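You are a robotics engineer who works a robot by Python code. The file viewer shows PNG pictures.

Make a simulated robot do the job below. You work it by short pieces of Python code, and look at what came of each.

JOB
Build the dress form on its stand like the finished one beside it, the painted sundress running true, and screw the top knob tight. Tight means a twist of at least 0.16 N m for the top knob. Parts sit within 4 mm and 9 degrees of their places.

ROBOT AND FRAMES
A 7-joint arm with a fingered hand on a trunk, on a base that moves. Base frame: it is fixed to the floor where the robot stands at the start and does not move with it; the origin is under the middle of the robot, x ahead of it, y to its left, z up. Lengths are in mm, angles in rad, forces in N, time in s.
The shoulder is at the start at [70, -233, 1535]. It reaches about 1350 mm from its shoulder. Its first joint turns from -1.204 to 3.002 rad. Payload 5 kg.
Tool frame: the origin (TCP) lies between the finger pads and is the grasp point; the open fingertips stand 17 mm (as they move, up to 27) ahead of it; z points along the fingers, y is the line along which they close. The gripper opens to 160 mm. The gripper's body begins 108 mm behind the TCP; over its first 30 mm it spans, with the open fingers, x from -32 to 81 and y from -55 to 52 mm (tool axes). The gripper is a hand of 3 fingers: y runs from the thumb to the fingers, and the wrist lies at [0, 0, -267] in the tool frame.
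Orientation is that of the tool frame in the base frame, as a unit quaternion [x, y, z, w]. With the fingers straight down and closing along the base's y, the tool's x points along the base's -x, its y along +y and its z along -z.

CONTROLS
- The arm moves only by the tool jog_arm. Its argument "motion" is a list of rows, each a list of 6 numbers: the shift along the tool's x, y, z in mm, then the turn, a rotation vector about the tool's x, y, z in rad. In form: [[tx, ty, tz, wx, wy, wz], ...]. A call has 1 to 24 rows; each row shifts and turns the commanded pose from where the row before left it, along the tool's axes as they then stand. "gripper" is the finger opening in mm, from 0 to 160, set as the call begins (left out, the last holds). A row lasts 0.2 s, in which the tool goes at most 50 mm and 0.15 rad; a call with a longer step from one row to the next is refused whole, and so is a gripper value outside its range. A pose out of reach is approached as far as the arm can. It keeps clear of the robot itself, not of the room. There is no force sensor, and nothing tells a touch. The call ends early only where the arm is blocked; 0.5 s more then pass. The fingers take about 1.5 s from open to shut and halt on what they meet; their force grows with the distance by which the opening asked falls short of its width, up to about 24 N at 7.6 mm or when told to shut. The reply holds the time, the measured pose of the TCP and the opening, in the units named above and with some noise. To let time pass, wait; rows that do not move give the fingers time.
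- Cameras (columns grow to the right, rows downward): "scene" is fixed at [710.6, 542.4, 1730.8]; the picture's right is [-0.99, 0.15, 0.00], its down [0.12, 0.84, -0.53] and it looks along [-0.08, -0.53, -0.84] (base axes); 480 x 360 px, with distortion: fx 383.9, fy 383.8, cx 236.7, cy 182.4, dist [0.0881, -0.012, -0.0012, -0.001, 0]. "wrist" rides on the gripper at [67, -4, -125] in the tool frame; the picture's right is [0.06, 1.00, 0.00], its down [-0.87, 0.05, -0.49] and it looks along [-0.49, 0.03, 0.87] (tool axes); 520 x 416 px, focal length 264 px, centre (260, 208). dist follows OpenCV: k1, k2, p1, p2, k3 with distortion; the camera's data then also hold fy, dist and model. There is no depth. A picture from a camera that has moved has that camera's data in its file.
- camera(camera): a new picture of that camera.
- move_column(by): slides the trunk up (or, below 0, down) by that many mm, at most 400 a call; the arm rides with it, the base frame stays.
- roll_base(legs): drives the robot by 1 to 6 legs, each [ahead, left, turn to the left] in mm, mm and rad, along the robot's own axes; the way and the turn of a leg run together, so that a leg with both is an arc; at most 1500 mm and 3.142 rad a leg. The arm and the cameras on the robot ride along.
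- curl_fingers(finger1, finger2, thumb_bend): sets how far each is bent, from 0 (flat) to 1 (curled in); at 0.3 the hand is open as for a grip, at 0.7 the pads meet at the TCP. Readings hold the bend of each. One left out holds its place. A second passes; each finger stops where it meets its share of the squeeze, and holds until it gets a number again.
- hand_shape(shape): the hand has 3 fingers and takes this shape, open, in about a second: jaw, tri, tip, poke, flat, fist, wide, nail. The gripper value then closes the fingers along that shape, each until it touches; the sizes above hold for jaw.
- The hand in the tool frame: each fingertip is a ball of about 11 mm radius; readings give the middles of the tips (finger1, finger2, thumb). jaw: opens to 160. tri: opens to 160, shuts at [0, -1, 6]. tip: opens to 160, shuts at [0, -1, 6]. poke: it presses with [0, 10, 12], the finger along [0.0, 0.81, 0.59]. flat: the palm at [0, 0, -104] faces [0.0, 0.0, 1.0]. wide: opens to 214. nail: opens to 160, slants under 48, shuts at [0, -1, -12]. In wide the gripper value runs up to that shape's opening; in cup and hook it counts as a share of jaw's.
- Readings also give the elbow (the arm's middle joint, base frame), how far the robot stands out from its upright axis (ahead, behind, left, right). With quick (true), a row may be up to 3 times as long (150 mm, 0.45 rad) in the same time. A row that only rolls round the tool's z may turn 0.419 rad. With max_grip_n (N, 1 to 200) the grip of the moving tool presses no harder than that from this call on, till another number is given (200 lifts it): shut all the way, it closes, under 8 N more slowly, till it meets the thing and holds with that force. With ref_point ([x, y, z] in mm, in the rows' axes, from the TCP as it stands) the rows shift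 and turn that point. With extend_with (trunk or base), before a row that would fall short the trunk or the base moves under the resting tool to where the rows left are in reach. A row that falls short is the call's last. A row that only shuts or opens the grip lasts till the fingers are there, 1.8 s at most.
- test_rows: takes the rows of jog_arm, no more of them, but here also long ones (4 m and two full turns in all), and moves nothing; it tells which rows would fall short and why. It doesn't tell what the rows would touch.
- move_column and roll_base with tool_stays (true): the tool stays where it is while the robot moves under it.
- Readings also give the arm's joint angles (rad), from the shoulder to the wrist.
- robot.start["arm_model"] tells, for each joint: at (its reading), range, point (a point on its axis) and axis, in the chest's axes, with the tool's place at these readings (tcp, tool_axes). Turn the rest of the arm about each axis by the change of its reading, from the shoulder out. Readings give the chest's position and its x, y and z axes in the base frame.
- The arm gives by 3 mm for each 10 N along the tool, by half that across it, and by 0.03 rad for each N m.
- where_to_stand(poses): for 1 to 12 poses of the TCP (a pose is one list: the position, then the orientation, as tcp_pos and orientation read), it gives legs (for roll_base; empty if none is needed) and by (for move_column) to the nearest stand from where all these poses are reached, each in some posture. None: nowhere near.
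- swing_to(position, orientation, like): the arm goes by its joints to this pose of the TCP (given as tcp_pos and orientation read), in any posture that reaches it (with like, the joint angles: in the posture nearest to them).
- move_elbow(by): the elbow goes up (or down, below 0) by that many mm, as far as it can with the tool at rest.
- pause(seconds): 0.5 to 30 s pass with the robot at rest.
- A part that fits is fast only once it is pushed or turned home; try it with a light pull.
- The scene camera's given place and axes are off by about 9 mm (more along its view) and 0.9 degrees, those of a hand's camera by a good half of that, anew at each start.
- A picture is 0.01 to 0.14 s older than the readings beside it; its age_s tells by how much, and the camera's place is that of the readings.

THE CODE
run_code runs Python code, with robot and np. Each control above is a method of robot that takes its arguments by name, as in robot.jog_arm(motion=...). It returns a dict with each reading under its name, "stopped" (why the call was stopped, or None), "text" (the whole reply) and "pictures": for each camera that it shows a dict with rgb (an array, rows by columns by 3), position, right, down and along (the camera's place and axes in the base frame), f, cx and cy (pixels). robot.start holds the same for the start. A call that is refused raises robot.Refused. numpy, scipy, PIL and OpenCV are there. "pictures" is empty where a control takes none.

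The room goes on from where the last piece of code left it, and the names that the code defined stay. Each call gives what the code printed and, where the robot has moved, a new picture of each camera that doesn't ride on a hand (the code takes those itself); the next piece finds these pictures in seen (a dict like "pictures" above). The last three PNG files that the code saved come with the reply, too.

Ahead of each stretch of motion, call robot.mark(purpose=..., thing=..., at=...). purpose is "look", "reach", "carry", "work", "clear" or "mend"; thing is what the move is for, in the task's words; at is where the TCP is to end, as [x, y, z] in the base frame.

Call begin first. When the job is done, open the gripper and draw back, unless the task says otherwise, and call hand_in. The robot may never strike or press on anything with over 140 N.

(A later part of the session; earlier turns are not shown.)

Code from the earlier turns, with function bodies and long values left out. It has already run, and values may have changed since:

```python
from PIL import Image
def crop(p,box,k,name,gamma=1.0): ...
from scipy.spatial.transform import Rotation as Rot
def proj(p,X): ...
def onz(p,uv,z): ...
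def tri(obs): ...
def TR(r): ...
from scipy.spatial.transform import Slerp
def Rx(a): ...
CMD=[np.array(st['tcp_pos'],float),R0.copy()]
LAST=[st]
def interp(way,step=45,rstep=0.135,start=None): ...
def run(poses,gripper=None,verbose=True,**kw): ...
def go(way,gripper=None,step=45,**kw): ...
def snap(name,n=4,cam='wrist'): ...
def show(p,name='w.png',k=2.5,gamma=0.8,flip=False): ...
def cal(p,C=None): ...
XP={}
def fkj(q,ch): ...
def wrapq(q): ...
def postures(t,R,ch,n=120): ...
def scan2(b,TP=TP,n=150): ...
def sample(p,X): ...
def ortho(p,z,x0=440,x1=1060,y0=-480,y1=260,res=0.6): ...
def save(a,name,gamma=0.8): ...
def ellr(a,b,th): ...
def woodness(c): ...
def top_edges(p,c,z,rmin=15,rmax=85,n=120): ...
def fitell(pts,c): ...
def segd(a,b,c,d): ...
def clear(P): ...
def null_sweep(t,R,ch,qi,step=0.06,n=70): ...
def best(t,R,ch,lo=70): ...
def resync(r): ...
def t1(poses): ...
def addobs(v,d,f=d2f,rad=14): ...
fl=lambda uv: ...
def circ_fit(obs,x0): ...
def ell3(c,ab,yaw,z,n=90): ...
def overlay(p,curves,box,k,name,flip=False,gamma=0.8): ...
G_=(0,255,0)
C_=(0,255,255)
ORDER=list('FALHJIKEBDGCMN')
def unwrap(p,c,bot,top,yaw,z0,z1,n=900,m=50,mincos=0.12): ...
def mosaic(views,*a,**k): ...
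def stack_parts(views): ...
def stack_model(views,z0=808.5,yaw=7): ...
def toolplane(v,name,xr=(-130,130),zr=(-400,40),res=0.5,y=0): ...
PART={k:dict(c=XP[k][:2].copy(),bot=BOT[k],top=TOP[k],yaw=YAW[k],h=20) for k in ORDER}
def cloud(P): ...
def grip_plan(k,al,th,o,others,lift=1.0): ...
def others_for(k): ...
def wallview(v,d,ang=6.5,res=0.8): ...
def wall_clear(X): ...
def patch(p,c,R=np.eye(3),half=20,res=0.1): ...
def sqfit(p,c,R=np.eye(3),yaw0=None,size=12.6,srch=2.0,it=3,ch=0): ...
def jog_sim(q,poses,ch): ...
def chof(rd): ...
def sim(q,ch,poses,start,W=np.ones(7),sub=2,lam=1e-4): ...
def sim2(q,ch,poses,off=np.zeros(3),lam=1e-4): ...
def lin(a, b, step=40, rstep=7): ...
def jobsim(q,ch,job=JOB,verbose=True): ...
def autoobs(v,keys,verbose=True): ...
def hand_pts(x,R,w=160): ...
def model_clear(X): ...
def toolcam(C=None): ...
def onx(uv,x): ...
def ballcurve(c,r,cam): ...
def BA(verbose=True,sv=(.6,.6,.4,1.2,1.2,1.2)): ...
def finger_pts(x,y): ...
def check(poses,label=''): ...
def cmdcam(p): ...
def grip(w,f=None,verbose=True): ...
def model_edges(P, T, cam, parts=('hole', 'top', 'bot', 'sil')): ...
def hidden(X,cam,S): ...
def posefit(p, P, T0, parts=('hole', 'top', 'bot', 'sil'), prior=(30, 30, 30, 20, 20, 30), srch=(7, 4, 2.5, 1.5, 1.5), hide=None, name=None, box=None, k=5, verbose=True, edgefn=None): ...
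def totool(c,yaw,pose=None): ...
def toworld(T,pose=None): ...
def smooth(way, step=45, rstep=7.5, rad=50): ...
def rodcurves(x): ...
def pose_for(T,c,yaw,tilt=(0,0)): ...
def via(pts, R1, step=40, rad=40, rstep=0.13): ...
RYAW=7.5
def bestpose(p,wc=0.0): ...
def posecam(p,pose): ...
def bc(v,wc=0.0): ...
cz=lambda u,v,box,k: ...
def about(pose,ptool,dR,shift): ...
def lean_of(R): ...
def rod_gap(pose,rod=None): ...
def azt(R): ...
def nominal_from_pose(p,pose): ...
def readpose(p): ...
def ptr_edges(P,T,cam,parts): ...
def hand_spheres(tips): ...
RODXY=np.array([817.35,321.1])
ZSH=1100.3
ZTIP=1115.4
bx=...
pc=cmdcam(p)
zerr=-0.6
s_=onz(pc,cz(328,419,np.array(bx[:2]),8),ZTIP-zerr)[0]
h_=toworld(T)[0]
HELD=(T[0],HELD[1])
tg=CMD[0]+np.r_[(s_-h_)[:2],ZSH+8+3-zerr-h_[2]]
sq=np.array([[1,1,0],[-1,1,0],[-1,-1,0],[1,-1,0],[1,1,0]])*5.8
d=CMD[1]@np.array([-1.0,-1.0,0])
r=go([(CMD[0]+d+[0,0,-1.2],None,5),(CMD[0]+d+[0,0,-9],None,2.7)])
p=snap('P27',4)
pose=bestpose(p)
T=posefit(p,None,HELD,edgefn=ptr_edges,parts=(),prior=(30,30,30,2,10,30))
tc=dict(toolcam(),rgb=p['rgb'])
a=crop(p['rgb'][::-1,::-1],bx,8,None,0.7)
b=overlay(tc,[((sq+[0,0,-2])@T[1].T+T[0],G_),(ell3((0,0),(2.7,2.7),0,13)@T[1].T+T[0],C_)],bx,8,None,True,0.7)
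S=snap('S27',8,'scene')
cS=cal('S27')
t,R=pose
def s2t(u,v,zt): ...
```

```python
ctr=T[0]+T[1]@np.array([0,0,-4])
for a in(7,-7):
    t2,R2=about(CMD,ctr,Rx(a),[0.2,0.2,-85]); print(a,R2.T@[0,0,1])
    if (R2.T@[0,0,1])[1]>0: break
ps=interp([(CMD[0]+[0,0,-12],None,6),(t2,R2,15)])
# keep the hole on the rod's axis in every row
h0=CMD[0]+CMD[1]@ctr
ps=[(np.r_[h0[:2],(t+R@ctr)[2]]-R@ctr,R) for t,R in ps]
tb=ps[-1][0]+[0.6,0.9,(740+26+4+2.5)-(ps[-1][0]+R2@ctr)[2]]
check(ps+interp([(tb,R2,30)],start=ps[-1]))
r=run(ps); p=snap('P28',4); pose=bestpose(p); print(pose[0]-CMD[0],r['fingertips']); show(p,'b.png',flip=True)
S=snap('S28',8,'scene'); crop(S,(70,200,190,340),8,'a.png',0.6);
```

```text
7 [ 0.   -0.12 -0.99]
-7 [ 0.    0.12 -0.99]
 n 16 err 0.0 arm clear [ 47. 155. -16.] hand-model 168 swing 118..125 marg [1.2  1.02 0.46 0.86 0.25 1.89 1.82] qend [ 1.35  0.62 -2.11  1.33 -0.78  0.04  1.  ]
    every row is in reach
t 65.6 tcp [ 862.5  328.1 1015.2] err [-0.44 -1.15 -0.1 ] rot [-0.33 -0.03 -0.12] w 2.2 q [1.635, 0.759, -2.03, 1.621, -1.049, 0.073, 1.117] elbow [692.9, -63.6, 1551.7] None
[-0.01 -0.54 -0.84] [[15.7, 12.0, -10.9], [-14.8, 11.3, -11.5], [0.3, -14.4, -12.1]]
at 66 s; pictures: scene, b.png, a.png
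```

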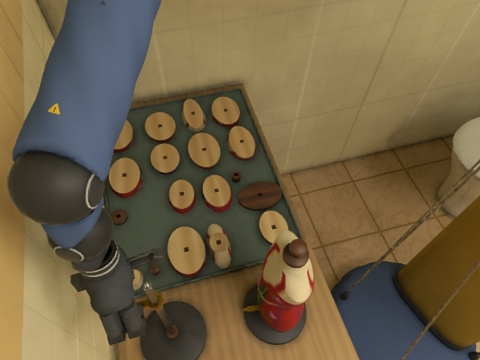

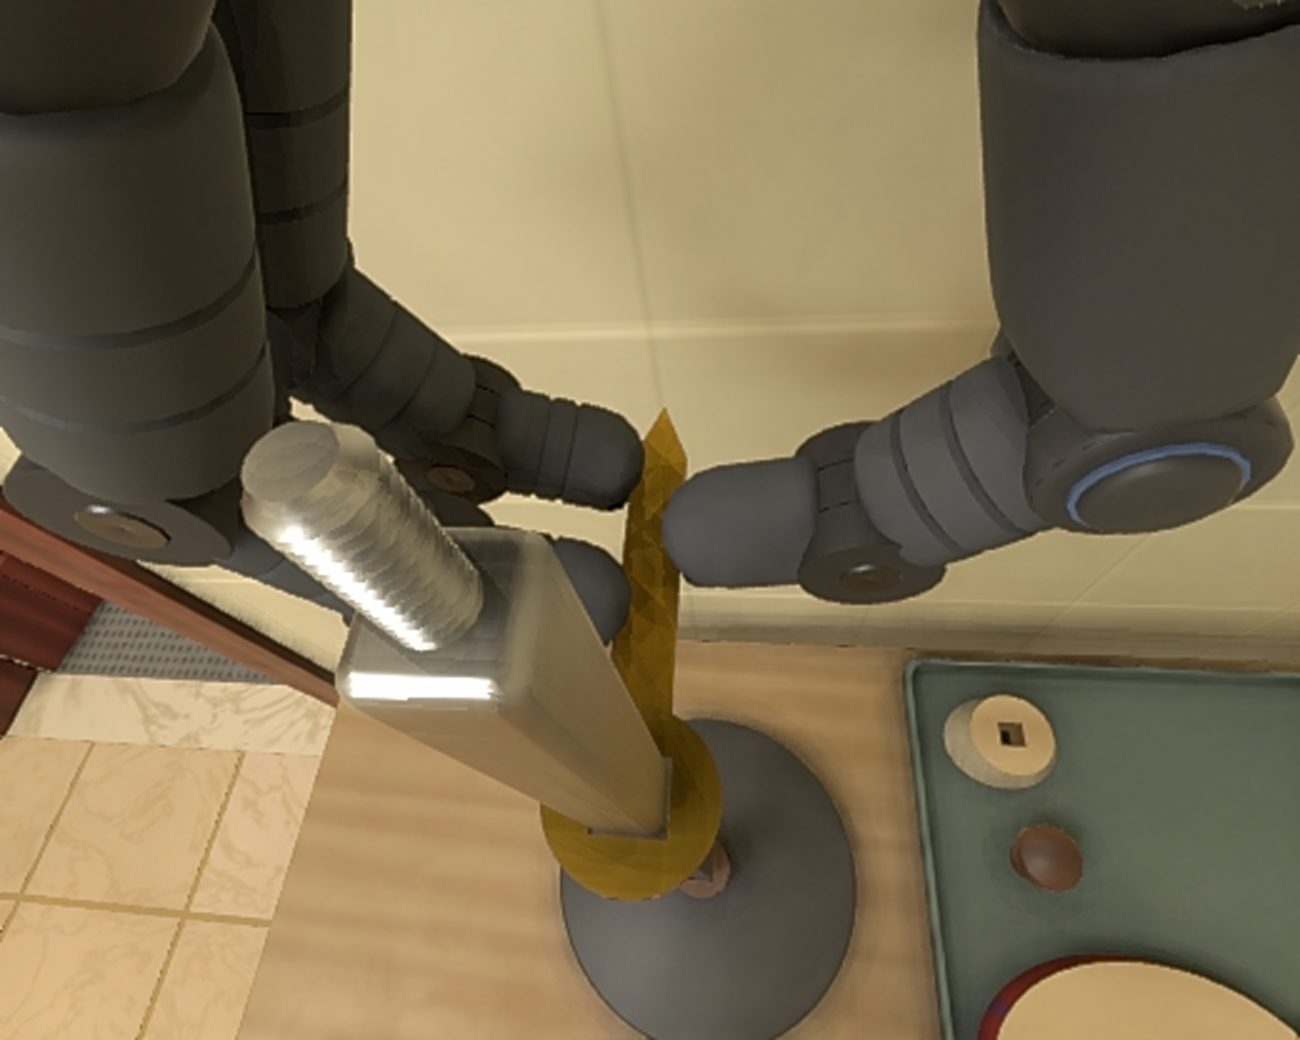

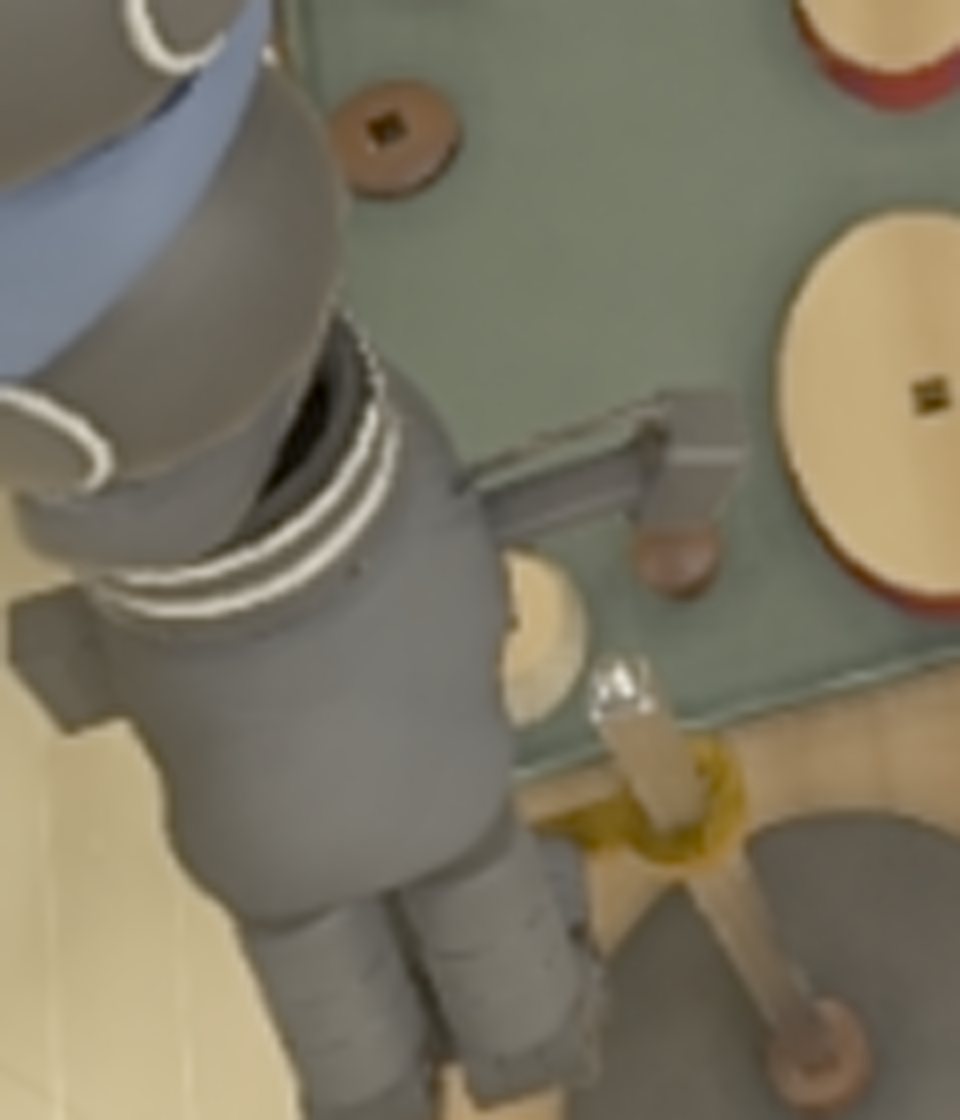

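```python
ps=interp([(tb,R2,10)]); qn=np.array(LAST[0]['joint angles']); ch=chof(LAST[0]); off=fkj(qn,ch)[0]-CMD[0]
Q,E=sim2(qn,ch,ps,off)
for (t,R),q in list(zip(ps,Q))[10::3]+[(ps[-1],Q[-1])]:
    P=fkj(q,ch)[2]-off; dd=lambda X:np.hypot(np.linalg.norm(X[:2]-RODXY),max(0,X[2]-1108))
    print(t[2].round(),'wrist %.0f (tool based %.0f) j5 %.0f'%(dd(P[5]),dd(t+R@[0,0,-267]),dd(P[4])),(P[4]-P[5]).round())
r=go([(CMD[0]+[0.1,0.2,-75],None,10)]); p=snap('P29',2); print(bestpose(p)[0]-CMD[0],r['fingertips'])
S=snap('S29',8,'scene'); crop(S,(70,200,190,340),8,'a.png',0.6); show(p,'b.png',2,flip=True)
```

```text
909.0 wrist 86 (tool based 86) j5 170 [ -2. -10.  94.]
880.0 wrist 66 (tool based 67) j5 143 [ -1. -10.  94.]
851.0 wrist 56 (tool based 56) j5 118 [ -1. -10.  94.]
822.0 wrist 56 (tool based 56) j5 94 [ -1. -10.  94.]
793.0 wrist 56 (tool based 56) j5 74 [ -1. -10.  94.]
773.0 wrist 56 (tool based 56) j5 64 [ -1. -10.  94.]
t 67.7 tcp [862.9 328.  941. ] err [-0.14 -1.45  0.7 ] rot [-0.12  0.22 -0.1 ] w 2.2 q [1.541, 0.728, -2.051, 1.552, -0.967, 0.037, 1.08] elbow [695.2, -43.6, 1508.0] None
[-0.55 -0.67  0.17] [[15.7, 12.0, -10.9], [-14.8, 11.3, -11.5], [0.3, -14.4, -12.1]]
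at 68 s; pictures: scene, a.png, b.png
```

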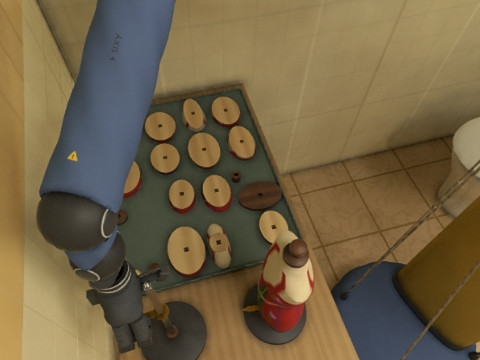

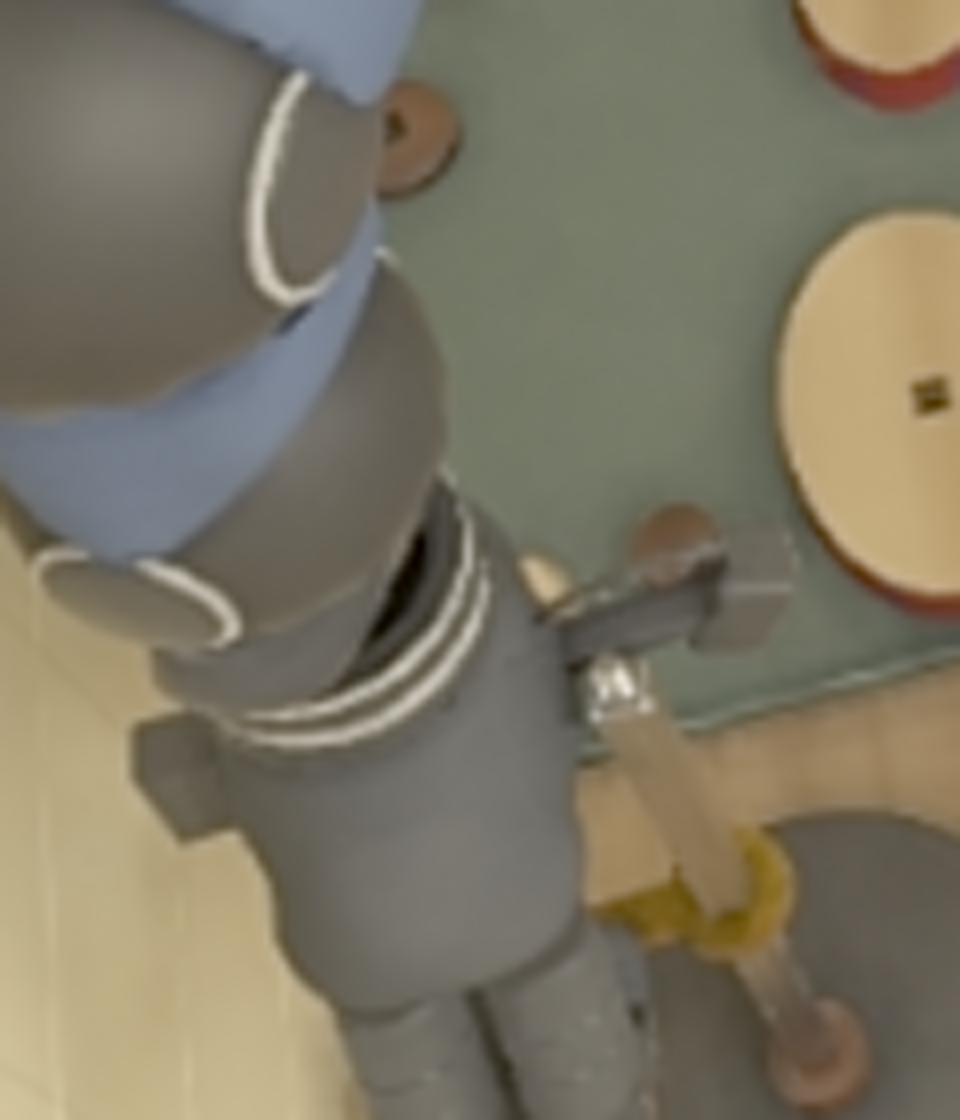

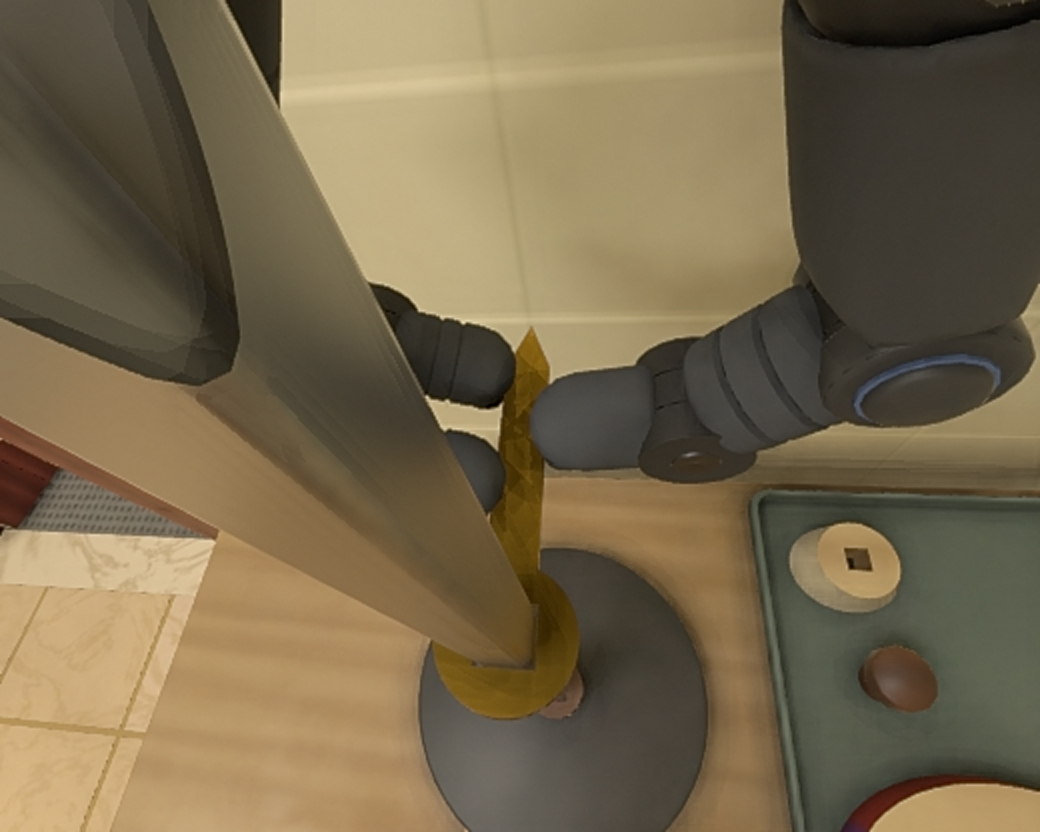

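```python
h0=CMD[0]+CMD[1]@ctr; zb=740+26+4+2.0
ps=[]
zs=list(np.linspace(h0[2],zb+10,9)[1:])+[zb+4,zb]
for i,z in enumerate(zs):
    R=CMD[1]@Rx(-1.8*min(1,(i+1)/3)); f=(h0[2]-z)/(h0[2]-zb); ps.append((np.r_[h0[:2]+f*np.array([0.4,0.8]),z]-R@ctr,R))
r=run(ps); p=snap('P30',3); print(bestpose(p)[0]-CMD[0],r['fingertips'])
S=snap('S30',8,'scene'); crop(S,(70,220,220,360),7,'a.png',0.6); show(p,'b.png',2,flip=True)
```

```text
t 70.1 tcp [863.3 329.1 774. ] err [-0.14 -1.13  1.07] rot [-0.31  0.18  0.14] w 2.2 q [1.314, 0.634, -2.07, 1.307, -0.77, 0.038, 0.965] elbow [687.3, -0.9, 1405.0] None
[-0.6  -1.32  0.19] [[15.7, 12.0, -10.9], [-14.8, 11.3, -11.5], [0.3, -14.4, -12.1]]
at 70 s; pictures: scene, a.png, b.png
```

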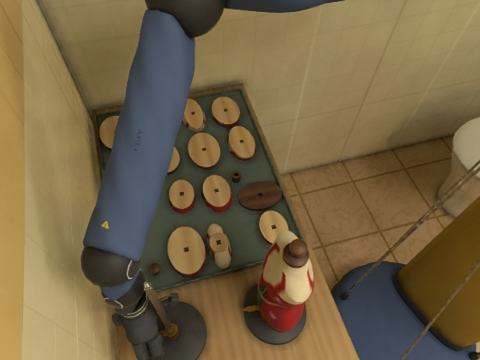

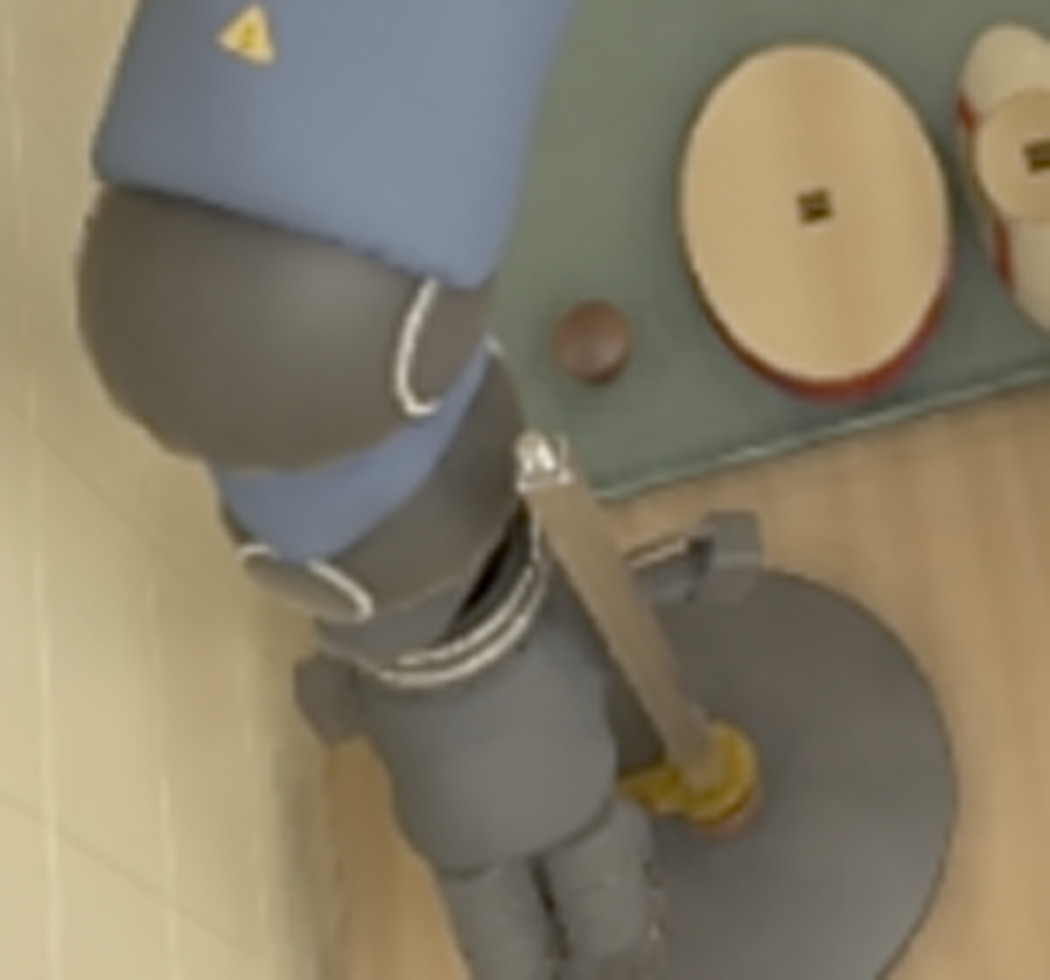

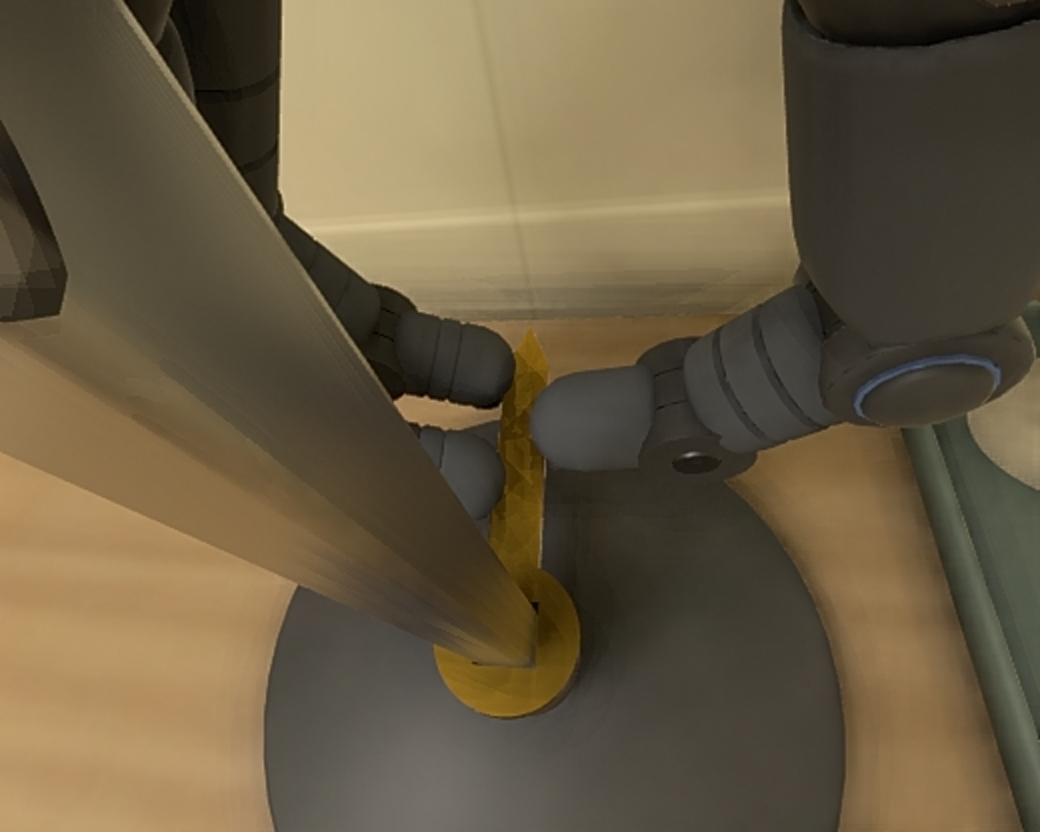

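```python
robot.mark(purpose='clear',thing='pointer',at=[870,230,840])
r=robot.hand_shape(shape='jaw'); LAST[0]=r; print(r['width'],TR(r)[0]-CMD[0])
p=snap('P31',3); show(p,'a.png',2,flip=True)
SEQ=['sp1','plate']+ORDER+['cap','knob']
ot=others_for('sp1')
for al in (20,30,40,50,60,70):
    g=grip_plan('sp1',al,26,0,ot,lift=4.2); print(al,'w %.0f'%g['w'],'clear',g['cl'].round(),g['t'])
def path(way,step=45,rstep=0.13,rad=50):
    # way: list of (xyz,R[,radius]); starts at CMD; rounded corners, orientations slerped
    P=[CMD[0]]+[np.array(w[0],float) for w in way]; Rs=[CMD[1]]
    for w in way: Rs.append(Rs[-1] if w[1] is None else w[1])
    sl=Slerp(np.arange(len(P)),Rot.from_matrix(np.array(Rs))); A=np.c_[np.array(P),np.arange(len(P))]; pts=[A[0]]
    for i in range(1,len(A)-1):
        r=way[i-1][2] if len(way[i-1])>2 else rad
        a=A[i]+(A[i-1]-A[i])*min(.5,r/max(np.linalg.norm(P[i]-P[i-1]),1e-6)); b=A[i]+(A[i+1]-A[i])*min(.5,r/max(np.linalg.norm(P[i+1]-P[i]),1e-6))
        for s in np.linspace(0,1,13): pts.append((1-s)**2*a+2*s*(1-s)*A[i]+s*s*b)
    pts.append(A[-1]); pts=np.array(pts); pts[:,3]=np.clip(pts[:,3],0,len(P)-1); Q=sl(pts[:,3])
    dl=np.maximum(np.linalg.norm(np.diff(pts[:,:3],axis=0),axis=1)/step,(Q[:-1].inv()*Q[1:]).magnitude()/rstep)+1e-9; L=np.r_[0,np.cumsum(dl)]
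    n=int(np.ceil(L[-1]+1)); u=np.r_[0.5,1.5+np.arange(n-3),n-1.5,n-1] if n>=3 else np.arange(1,n+1.)
    u=u/u[-1]*L[-1]; o=np.stack([np.interp(u,L,pts[:,j]) for j in range(4)],1)
    return [(x[:3],sl(min(x[3],len(P)-1)).as_matrix()) for x in o]
g=grip_plan('sp1',45,26,0,ot,lift=4.2)
ps=path([(CMD[0]+[8,-6,45],None,25),((872,200,860),None,60),(g['t']+[0,0,70],g['R'],25),(g['t']+[0,0,35],g['R'])])
check(ps)
```

```text
159.5 [ 0.06 -1.23  1.17]
20 w 24 clear [ 6. 13. 29.] [ 592.24 -111.74  750.87]
30 w 24 clear [ 8. 17. 25.] [ 592.71 -112.02  750.87]
40 w 24 clear [12. 16. 21.] [ 593.22 -112.22  750.87]
50 w 24 clear [16. 15. 17.] [ 593.76 -112.33  750.87]
60 w 24 clear [22. 15. 13.] [ 594.31 -112.35  750.87]
70 w 24 clear [27. 15.  9.] [ 594.86 -112.26  750.87]
 n 15 err 0.0 arm clear [ 40. 168.  -3.] hand-model 162 swing 123..147 marg [1.52 0.98 0.12 0.55 0.65 1.72 2.03] qend [ 1.23  1.53 -2.45  1.9   0.07 -0.19 -0.36]
    every row is in reach
at 71 s; pictures: scene, a.png
```

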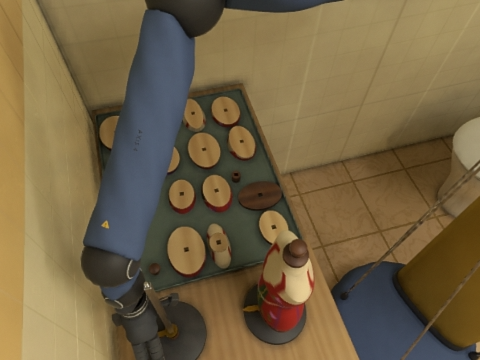

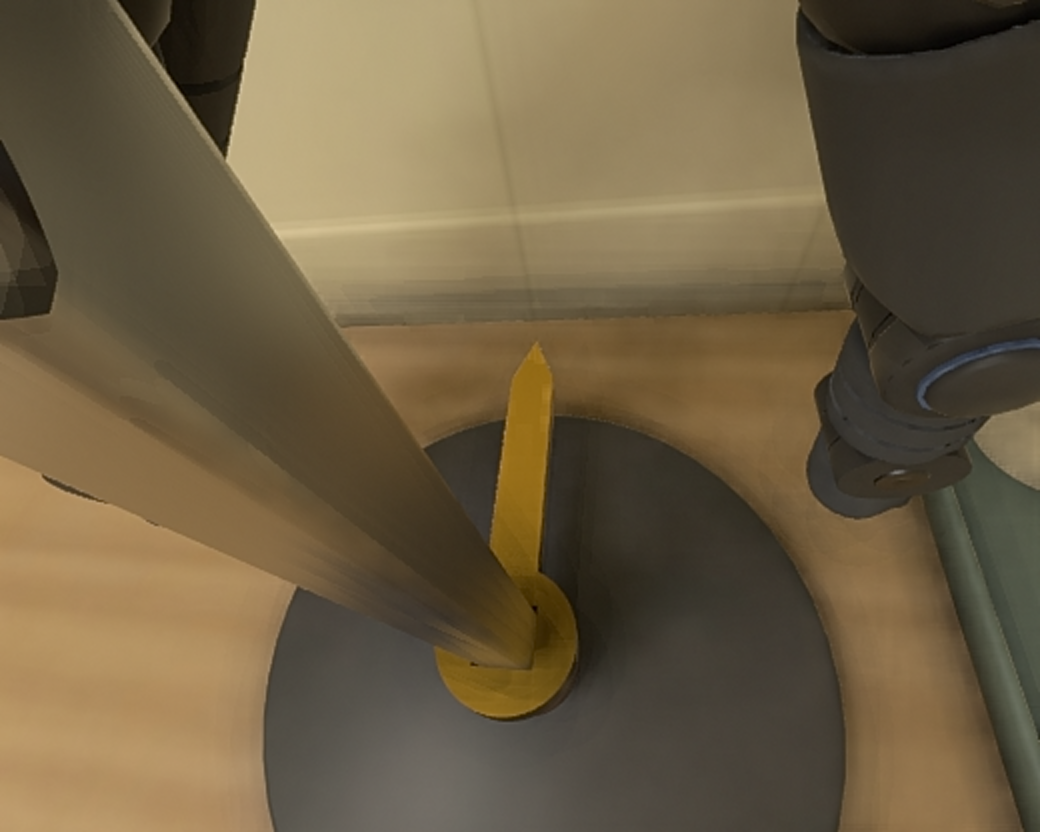

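```python
g=grip_plan('sp1',45,26,0,ot,lift=4.2)
ps=path([(CMD[0]+[9,-6,48],None,20),((886,195,860),None,50),(g['t']+[0,0,75],g['R'],25),(g['t']+[0,0,30],g['R'])])
if check(ps):
    robot.mark(purpose='reach',thing='spacer',at=list(map(float,g['t'])))
    r=run(ps,gripper=40); p=snap('P32',4); show(p,'a.png',2,flip=True); print(bestpose(p)[0]-CMD[0],r['fingertips'])
    c,y,sz,e=sqfit(cmdcam(p),XP['sp1'],yaw0=-4.6,srch=3); print(c-XP['sp1'],y,sz,e)
    Ta=posefit(p,PART['sp1'],totool(c,y),name='b.png'); print(toworld(Ta))
```

```text
n 16 err 0.0 arm clear [ 36. 168.  -3.] hand-model 171 swing 123..148 marg [1.52 0.97 0.11 0.54 0.65 1.73 2.03] qend [ 1.23  1.52 -2.46  1.89  0.09 -0.19 -0.35]
    every row is in reach
t 75.3 tcp [ 595.6 -114.4  783.2] err [ 2.11 -2.11  2.33] rot [-0.22  0.27 -0.12] w 41.1 q [1.091, 1.538, -2.285, 1.904, 0.044, -0.195, -0.358] elbow [390.7, -397.8, 1490.1] None
[ 2.12 -2.47  2.58] [[15.0, 29.9, 6.0], [-15.1, 29.8, 5.1], [-0.3, -31.8, 3.6]]
[-2.54  1.44  0.  ] -5.141688484063634 12.320893574736717 0.06900633472819961
fit dx [ 1.04  1.36 -1.8   0.2  -0.71 -0.01] sd [0.11 0.16 0.21 0.21 0.21 1.07] n 155 medres {np.str_('hole'): 0.13, np.str_('sil'): 0.4, np.str_('top'): 0.09, np.str_('bot'): 0.07}
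(array([ 592.73, -106.49,  747.72]), np.float64(-5.1484836487474865), array([-0.73, -0.14]))
at 75 s; pictures: scene, a.png, b.png
```

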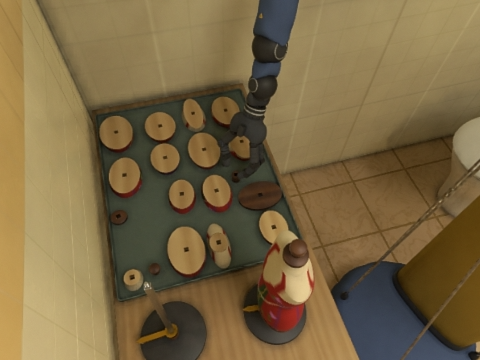

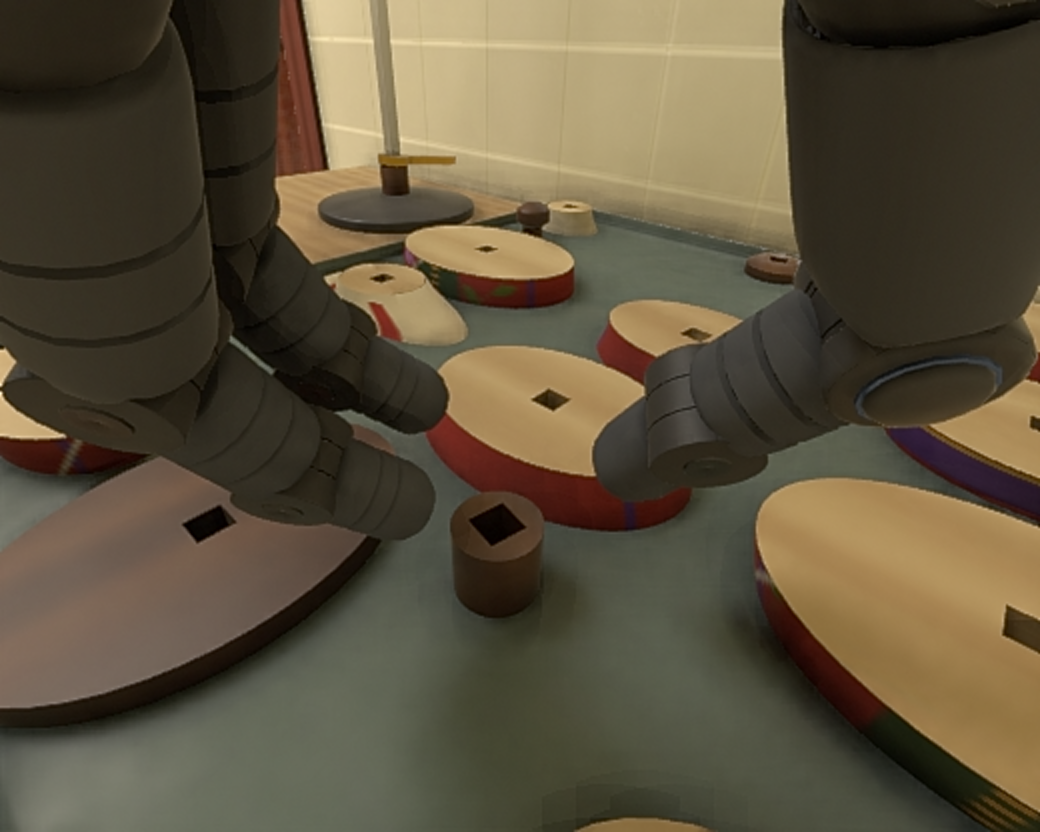

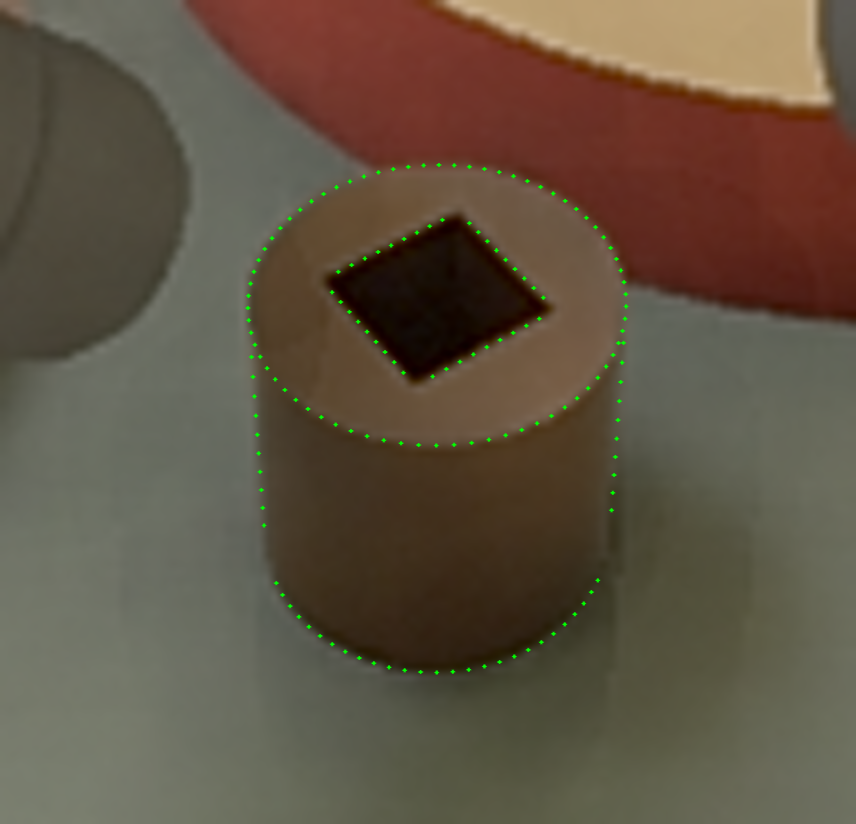

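```python
c=toworld(Ta)[0]; tg=c-CMD[1]@np.array([-0.8,1.5,1.6])
r=go([(tg+[0,0,10],None,25),(tg,None,6)]); print(r['fingertips'])
r=grip(0,10); p=snap('P33',3)
Tb=posefit(p,PART['sp1'],totool(c,-5.1),name='a.png'); print(toworld(Tb),Tb[0])
```

```text
t 77.0 tcp [ 594.  -109.9  750.7] err [ 1.21 -1.35  1.9 ] rot [-0.22  0.27 -0.12] w 41.1 q [0.984, 1.475, -2.238, 1.854, 0.108, -0.199, -0.342] elbow [415.8, -383.5, 1466.0] None
[[15.0, 29.9, 6.0], [-15.1, 29.8, 5.1], [-0.3, -31.8, 3.6]]
grip t 78.5 w 21.0 tips [[14.5, 21.4, 6.4], [-15.1, 19.1, 6.4], [1.5, -22.0, 5.4]] bend [0.65, 0.66, 0.64] err [ 1.31 -2.45  1.5 ] None
fit dx [ 0.04 -0.44  1.1   0.28 -0.89  0.26] sd [0.12 0.16 0.16 0.2  0.22 1.23] n 128 medres {np.str_('hole'): 0.19, np.str_('sil'): 0.43, np.str_('top'): 0.09, np.str_('bot'): 0.14}
(array([ 592.73, -106.93,  748.82]), np.float64(-4.8406550963248725), array([-0.91, -0.2 ])) [-1.    1.19  0.48]
at 79 s; pictures: scene, a.png
```

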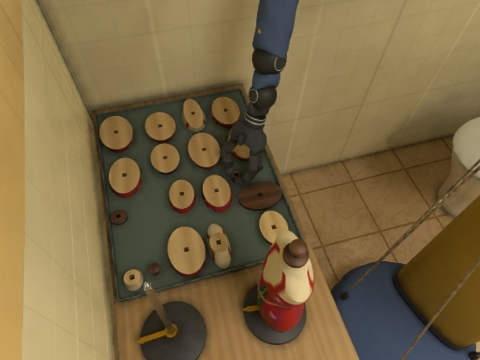

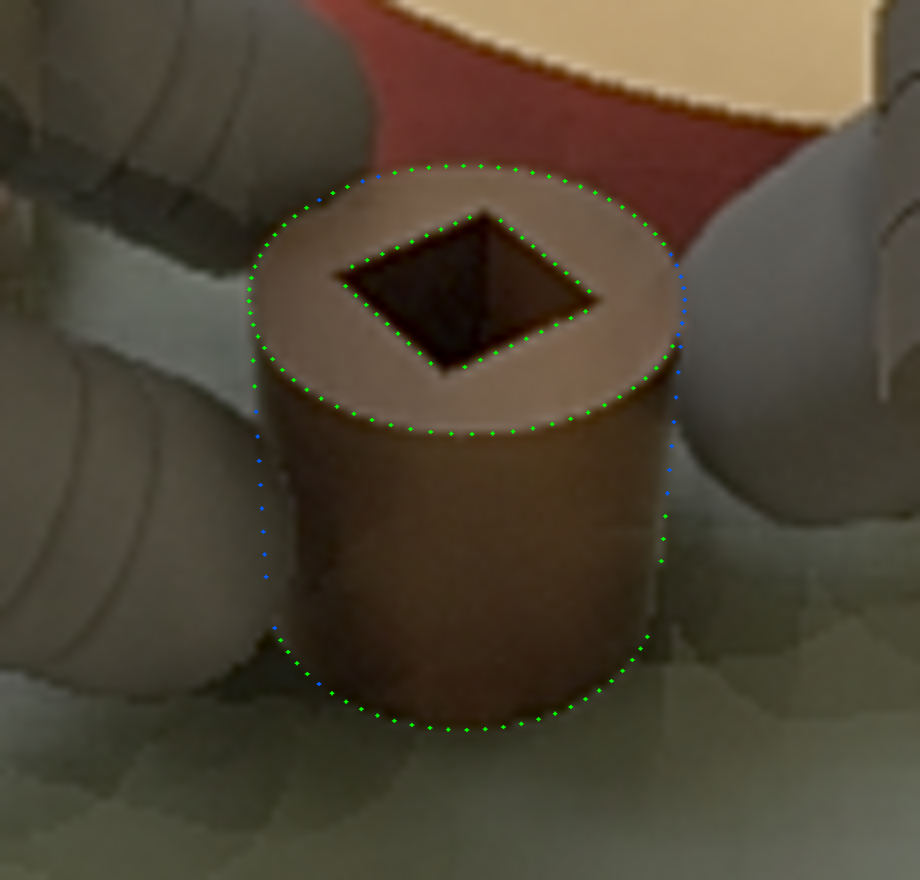

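```python
HELD=Tb
def stud_find(p,cam,guess,half=5):
    # template match of the stud's top disc outline on the plane of the tip
    img=np.sqrt(np.clip(p['rgb'],0,255)*255); best=[]
    th=np.linspace(0,2*np.pi,40,endpoint=False)
    for dx in np.arange(-half,half+.01,.25):
        for dy in np.arange(-half,half+.01,.25):
            c=guess+[dx,dy,0]; v=(c-cam['position'])[:2]; v/=np.linalg.norm(v); U=np.c_[np.cos(th),np.sin(th),0*th]; U=U[U[:,:2]@v>-0.2]
            q=dict(cam,rgb=img); a=sample(q,c+U*2.1); b=sample(q,c+U*3.6); best.append((np.linalg.norm((a-b).mean(0)),dx,dy))
    best.sort(reverse=True); return guess+[best[0][1],best[0][2],0],best[0][0]
tg,Rg=pose_for(HELD,[*RODXY,ZTIP+26+26],RYAW); print(azt(Rg))
ps=path([(CMD[0]+[0,0,70],None,30),((790,235,1185),Rg,70),(tg+[0,0,18],Rg,12),(tg,Rg)])
if check(ps):
    robot.mark(purpose='carry',thing='spacer',at=[818,320,800])
    r=run(ps); p=snap('P34',6); pose=bestpose(p); print(pose[0]-CMD[0])
    T=posefit(p,PART['sp1'],HELD,name='a.png'); print(toworld(T,pose),T[0])
    pc=posecam(p,pose); s_,q_=stud_find(p,pc,np.r_[RODXY,ZTIP]); print('stud',s_,q_)
    RX=np.array([*s_[:2],ZSH,7.5,11.6,0,0]); bx=(225,255,285,335)
    a=crop(p['rgb'][::-1,::-1],bx,12,None,0.7); b=overlay(pc,rodcurves(RX),bx,12,None,True,0.7)
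    Image.fromarray(np.hstack([a,b])).save('b.png'); snap('S34',8,'scene')
```

```text
(np.float64(57.09770830087814), np.float64(25.217853843417128))
 n 17 err 0.0 arm clear [ 66. 266. 277.] hand-model 105 swing 99..146 marg [1.36 0.93 0.34 0.32 0.37 1.71 2.64] qend [ 1.58  1.07 -1.66  2.01 -1.08 -0.16  0.29]
    every row is in reach
t 82.6 tcp [ 818.8  319.1 1168.2] err [ 1.05 -0.43  0.81] rot [-0.16 -0.03 -0.07] w 19.5 q [1.532, 1.068, -1.595, 2.023, -1.108, -0.18, 0.293] elbow [611.7, -211.9, 1518.3] None
[0.77 0.32 0.82]
fit dx [-0.41  1.77 -1.2   1.09 -2.73  0.76] sd [0.12 0.16 0.17 0.2  0.22 0.98] n 119 medres {np.str_('hole'): 0.11, np.str_('sil'): 0.15, np.str_('top'): 0.13, np.str_('bot'): 0.05}
(array([ 817.48,  323.12, 1167.02]), np.float64(8.260076262866972), array([-2.59, -1.32])) [-1.47  2.63  2.03]
stud [ 817.35  320.85 1115.4 ] 75.40036
at 83 s; pictures: scene, a.png, b.png
```

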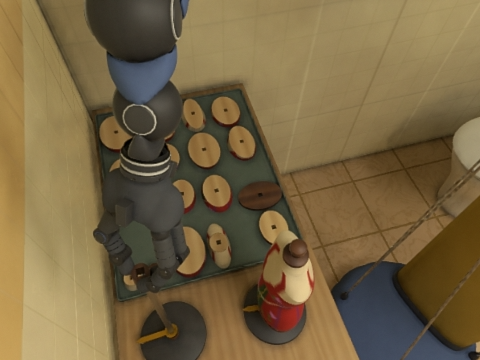

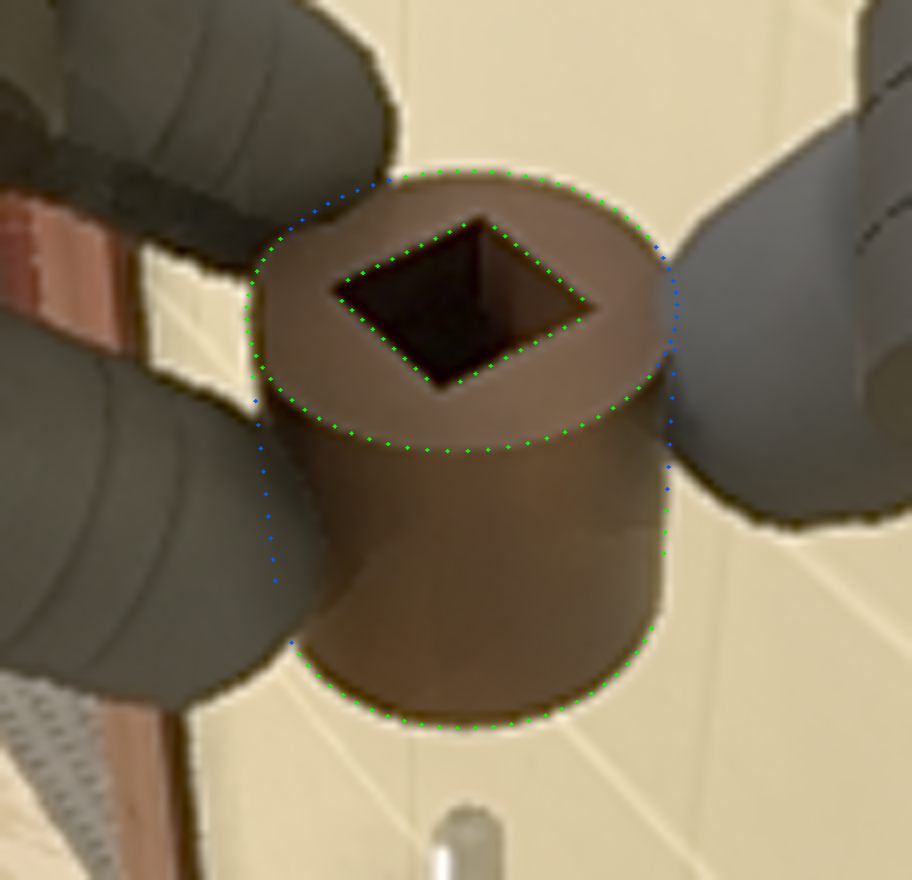

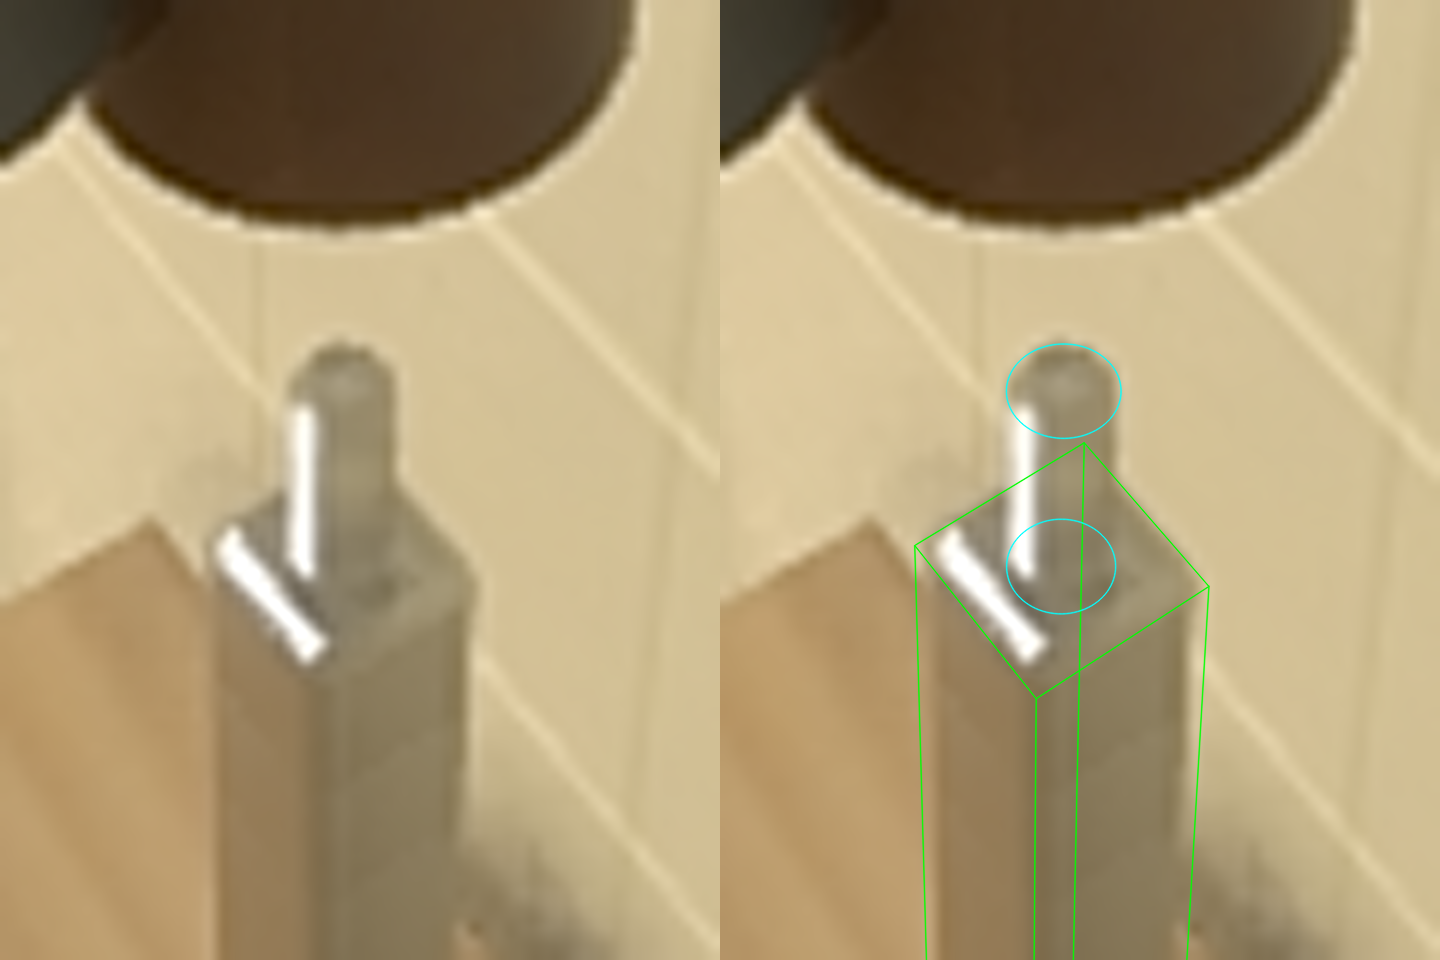

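```python
cS=cal('S34'); cw=toworld(T,pose)[0]
c2,y2,sz2,e2=sqfit(cS,cw,yaw0=7.5,srch=3); print('scene hole',c2,y2,sz2,e2)
print('scene rod via pointer',sqfit(cal('S27'),np.r_[RODXY,1103.6],yaw0=7.5,size=30,srch=3,ch=2)[0], onz(cal('S27'),(np.array([621,684])+.5)/8-.5+[70,200],1103.6), onz(cal('S0'),(147,285.6),ZSH))
print(tri([(cS,proj(cS,c2)[0]),(pc,proj(pc,cw)[0])]))
```

```text
scene hole [ 816.66  320.07 1167.02] 7.092700462281895 11.362357675996991 0.4388443868874476
scene rod via pointer [ 817.9   322.84 1103.6 ] [[ 816.46  321.62 1103.6 ]] [[ 817.31  321.3  1100.3 ]]
(array([ 816.28,  320.86, 1169.02]), [0.019160435067054078, 0.019160435066883464])
at 83 s; pictures: none, as the robot has not moved
```

```python
rd_=T[0]-toolcam()['position']; HELD=(T[0]-1.2*rd_/np.linalg.norm(rd_),T[1]); err=pose[0]-CMD[0]
tg,Rg=pose_for(HELD,[817.35,320.9,ZSH+26+4],RYAW,(-0.5,-0.1)); tg=tg-err
r=go([(tg+[0,0,14],Rg,14),(tg,Rg,7),(tg+[0,0,-10],Rg,2.6)]); p=snap('P35',4); pose=bestpose(p); print(pose[0]-CMD[0],r['fingertips'])
T=posefit(p,PART['sp1'],HELD); print(toworld(T,pose),T[0])
bx=(215,200,295,320); RX=np.array([*RODXY,ZSH,7.5,11.6,0,0])
a=crop(p['rgb'][::-1,::-1],bx,8,None,0.6); b=overlay(posecam(p,pose),rodcurves(RX),bx,8,None,True,0.6)
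Image.fromarray(np.hstack([a,b])).save('b.png')
```

```text
t 84.6 tcp [ 818.2  318.4 1119.3] err [ 0.15  0.27 -0.64] rot [-0.3   0.11  0.14] w 19.4 q [1.503, 1.047, -1.642, 1.983, -1.079, -0.185, 0.283] elbow [621.3, -201.2, 1503.2] None
[ 0.26  0.25 -0.93] [[14.5, 21.4, 6.4], [-15.1, 19.1, 6.4], [-0.4, -20.4, 4.1]]
fit dx [ 0.12  0.24 -0.28  3.75 -1.59 -0.15] sd [0.12 0.17 0.19 0.19 0.22 0.93] n 120 medres {np.str_('hole'): 0.12, np.str_('sil'): 0.03, np.str_('top'): 0.11, np.str_('bot'): 0.12}
(array([ 816.92,  321.09, 1118.26]), np.float64(7.353710142191851), array([-1.51, -3.88])) [-1.06  2.62  1.33]
at 85 s; pictures: scene, b.png
```

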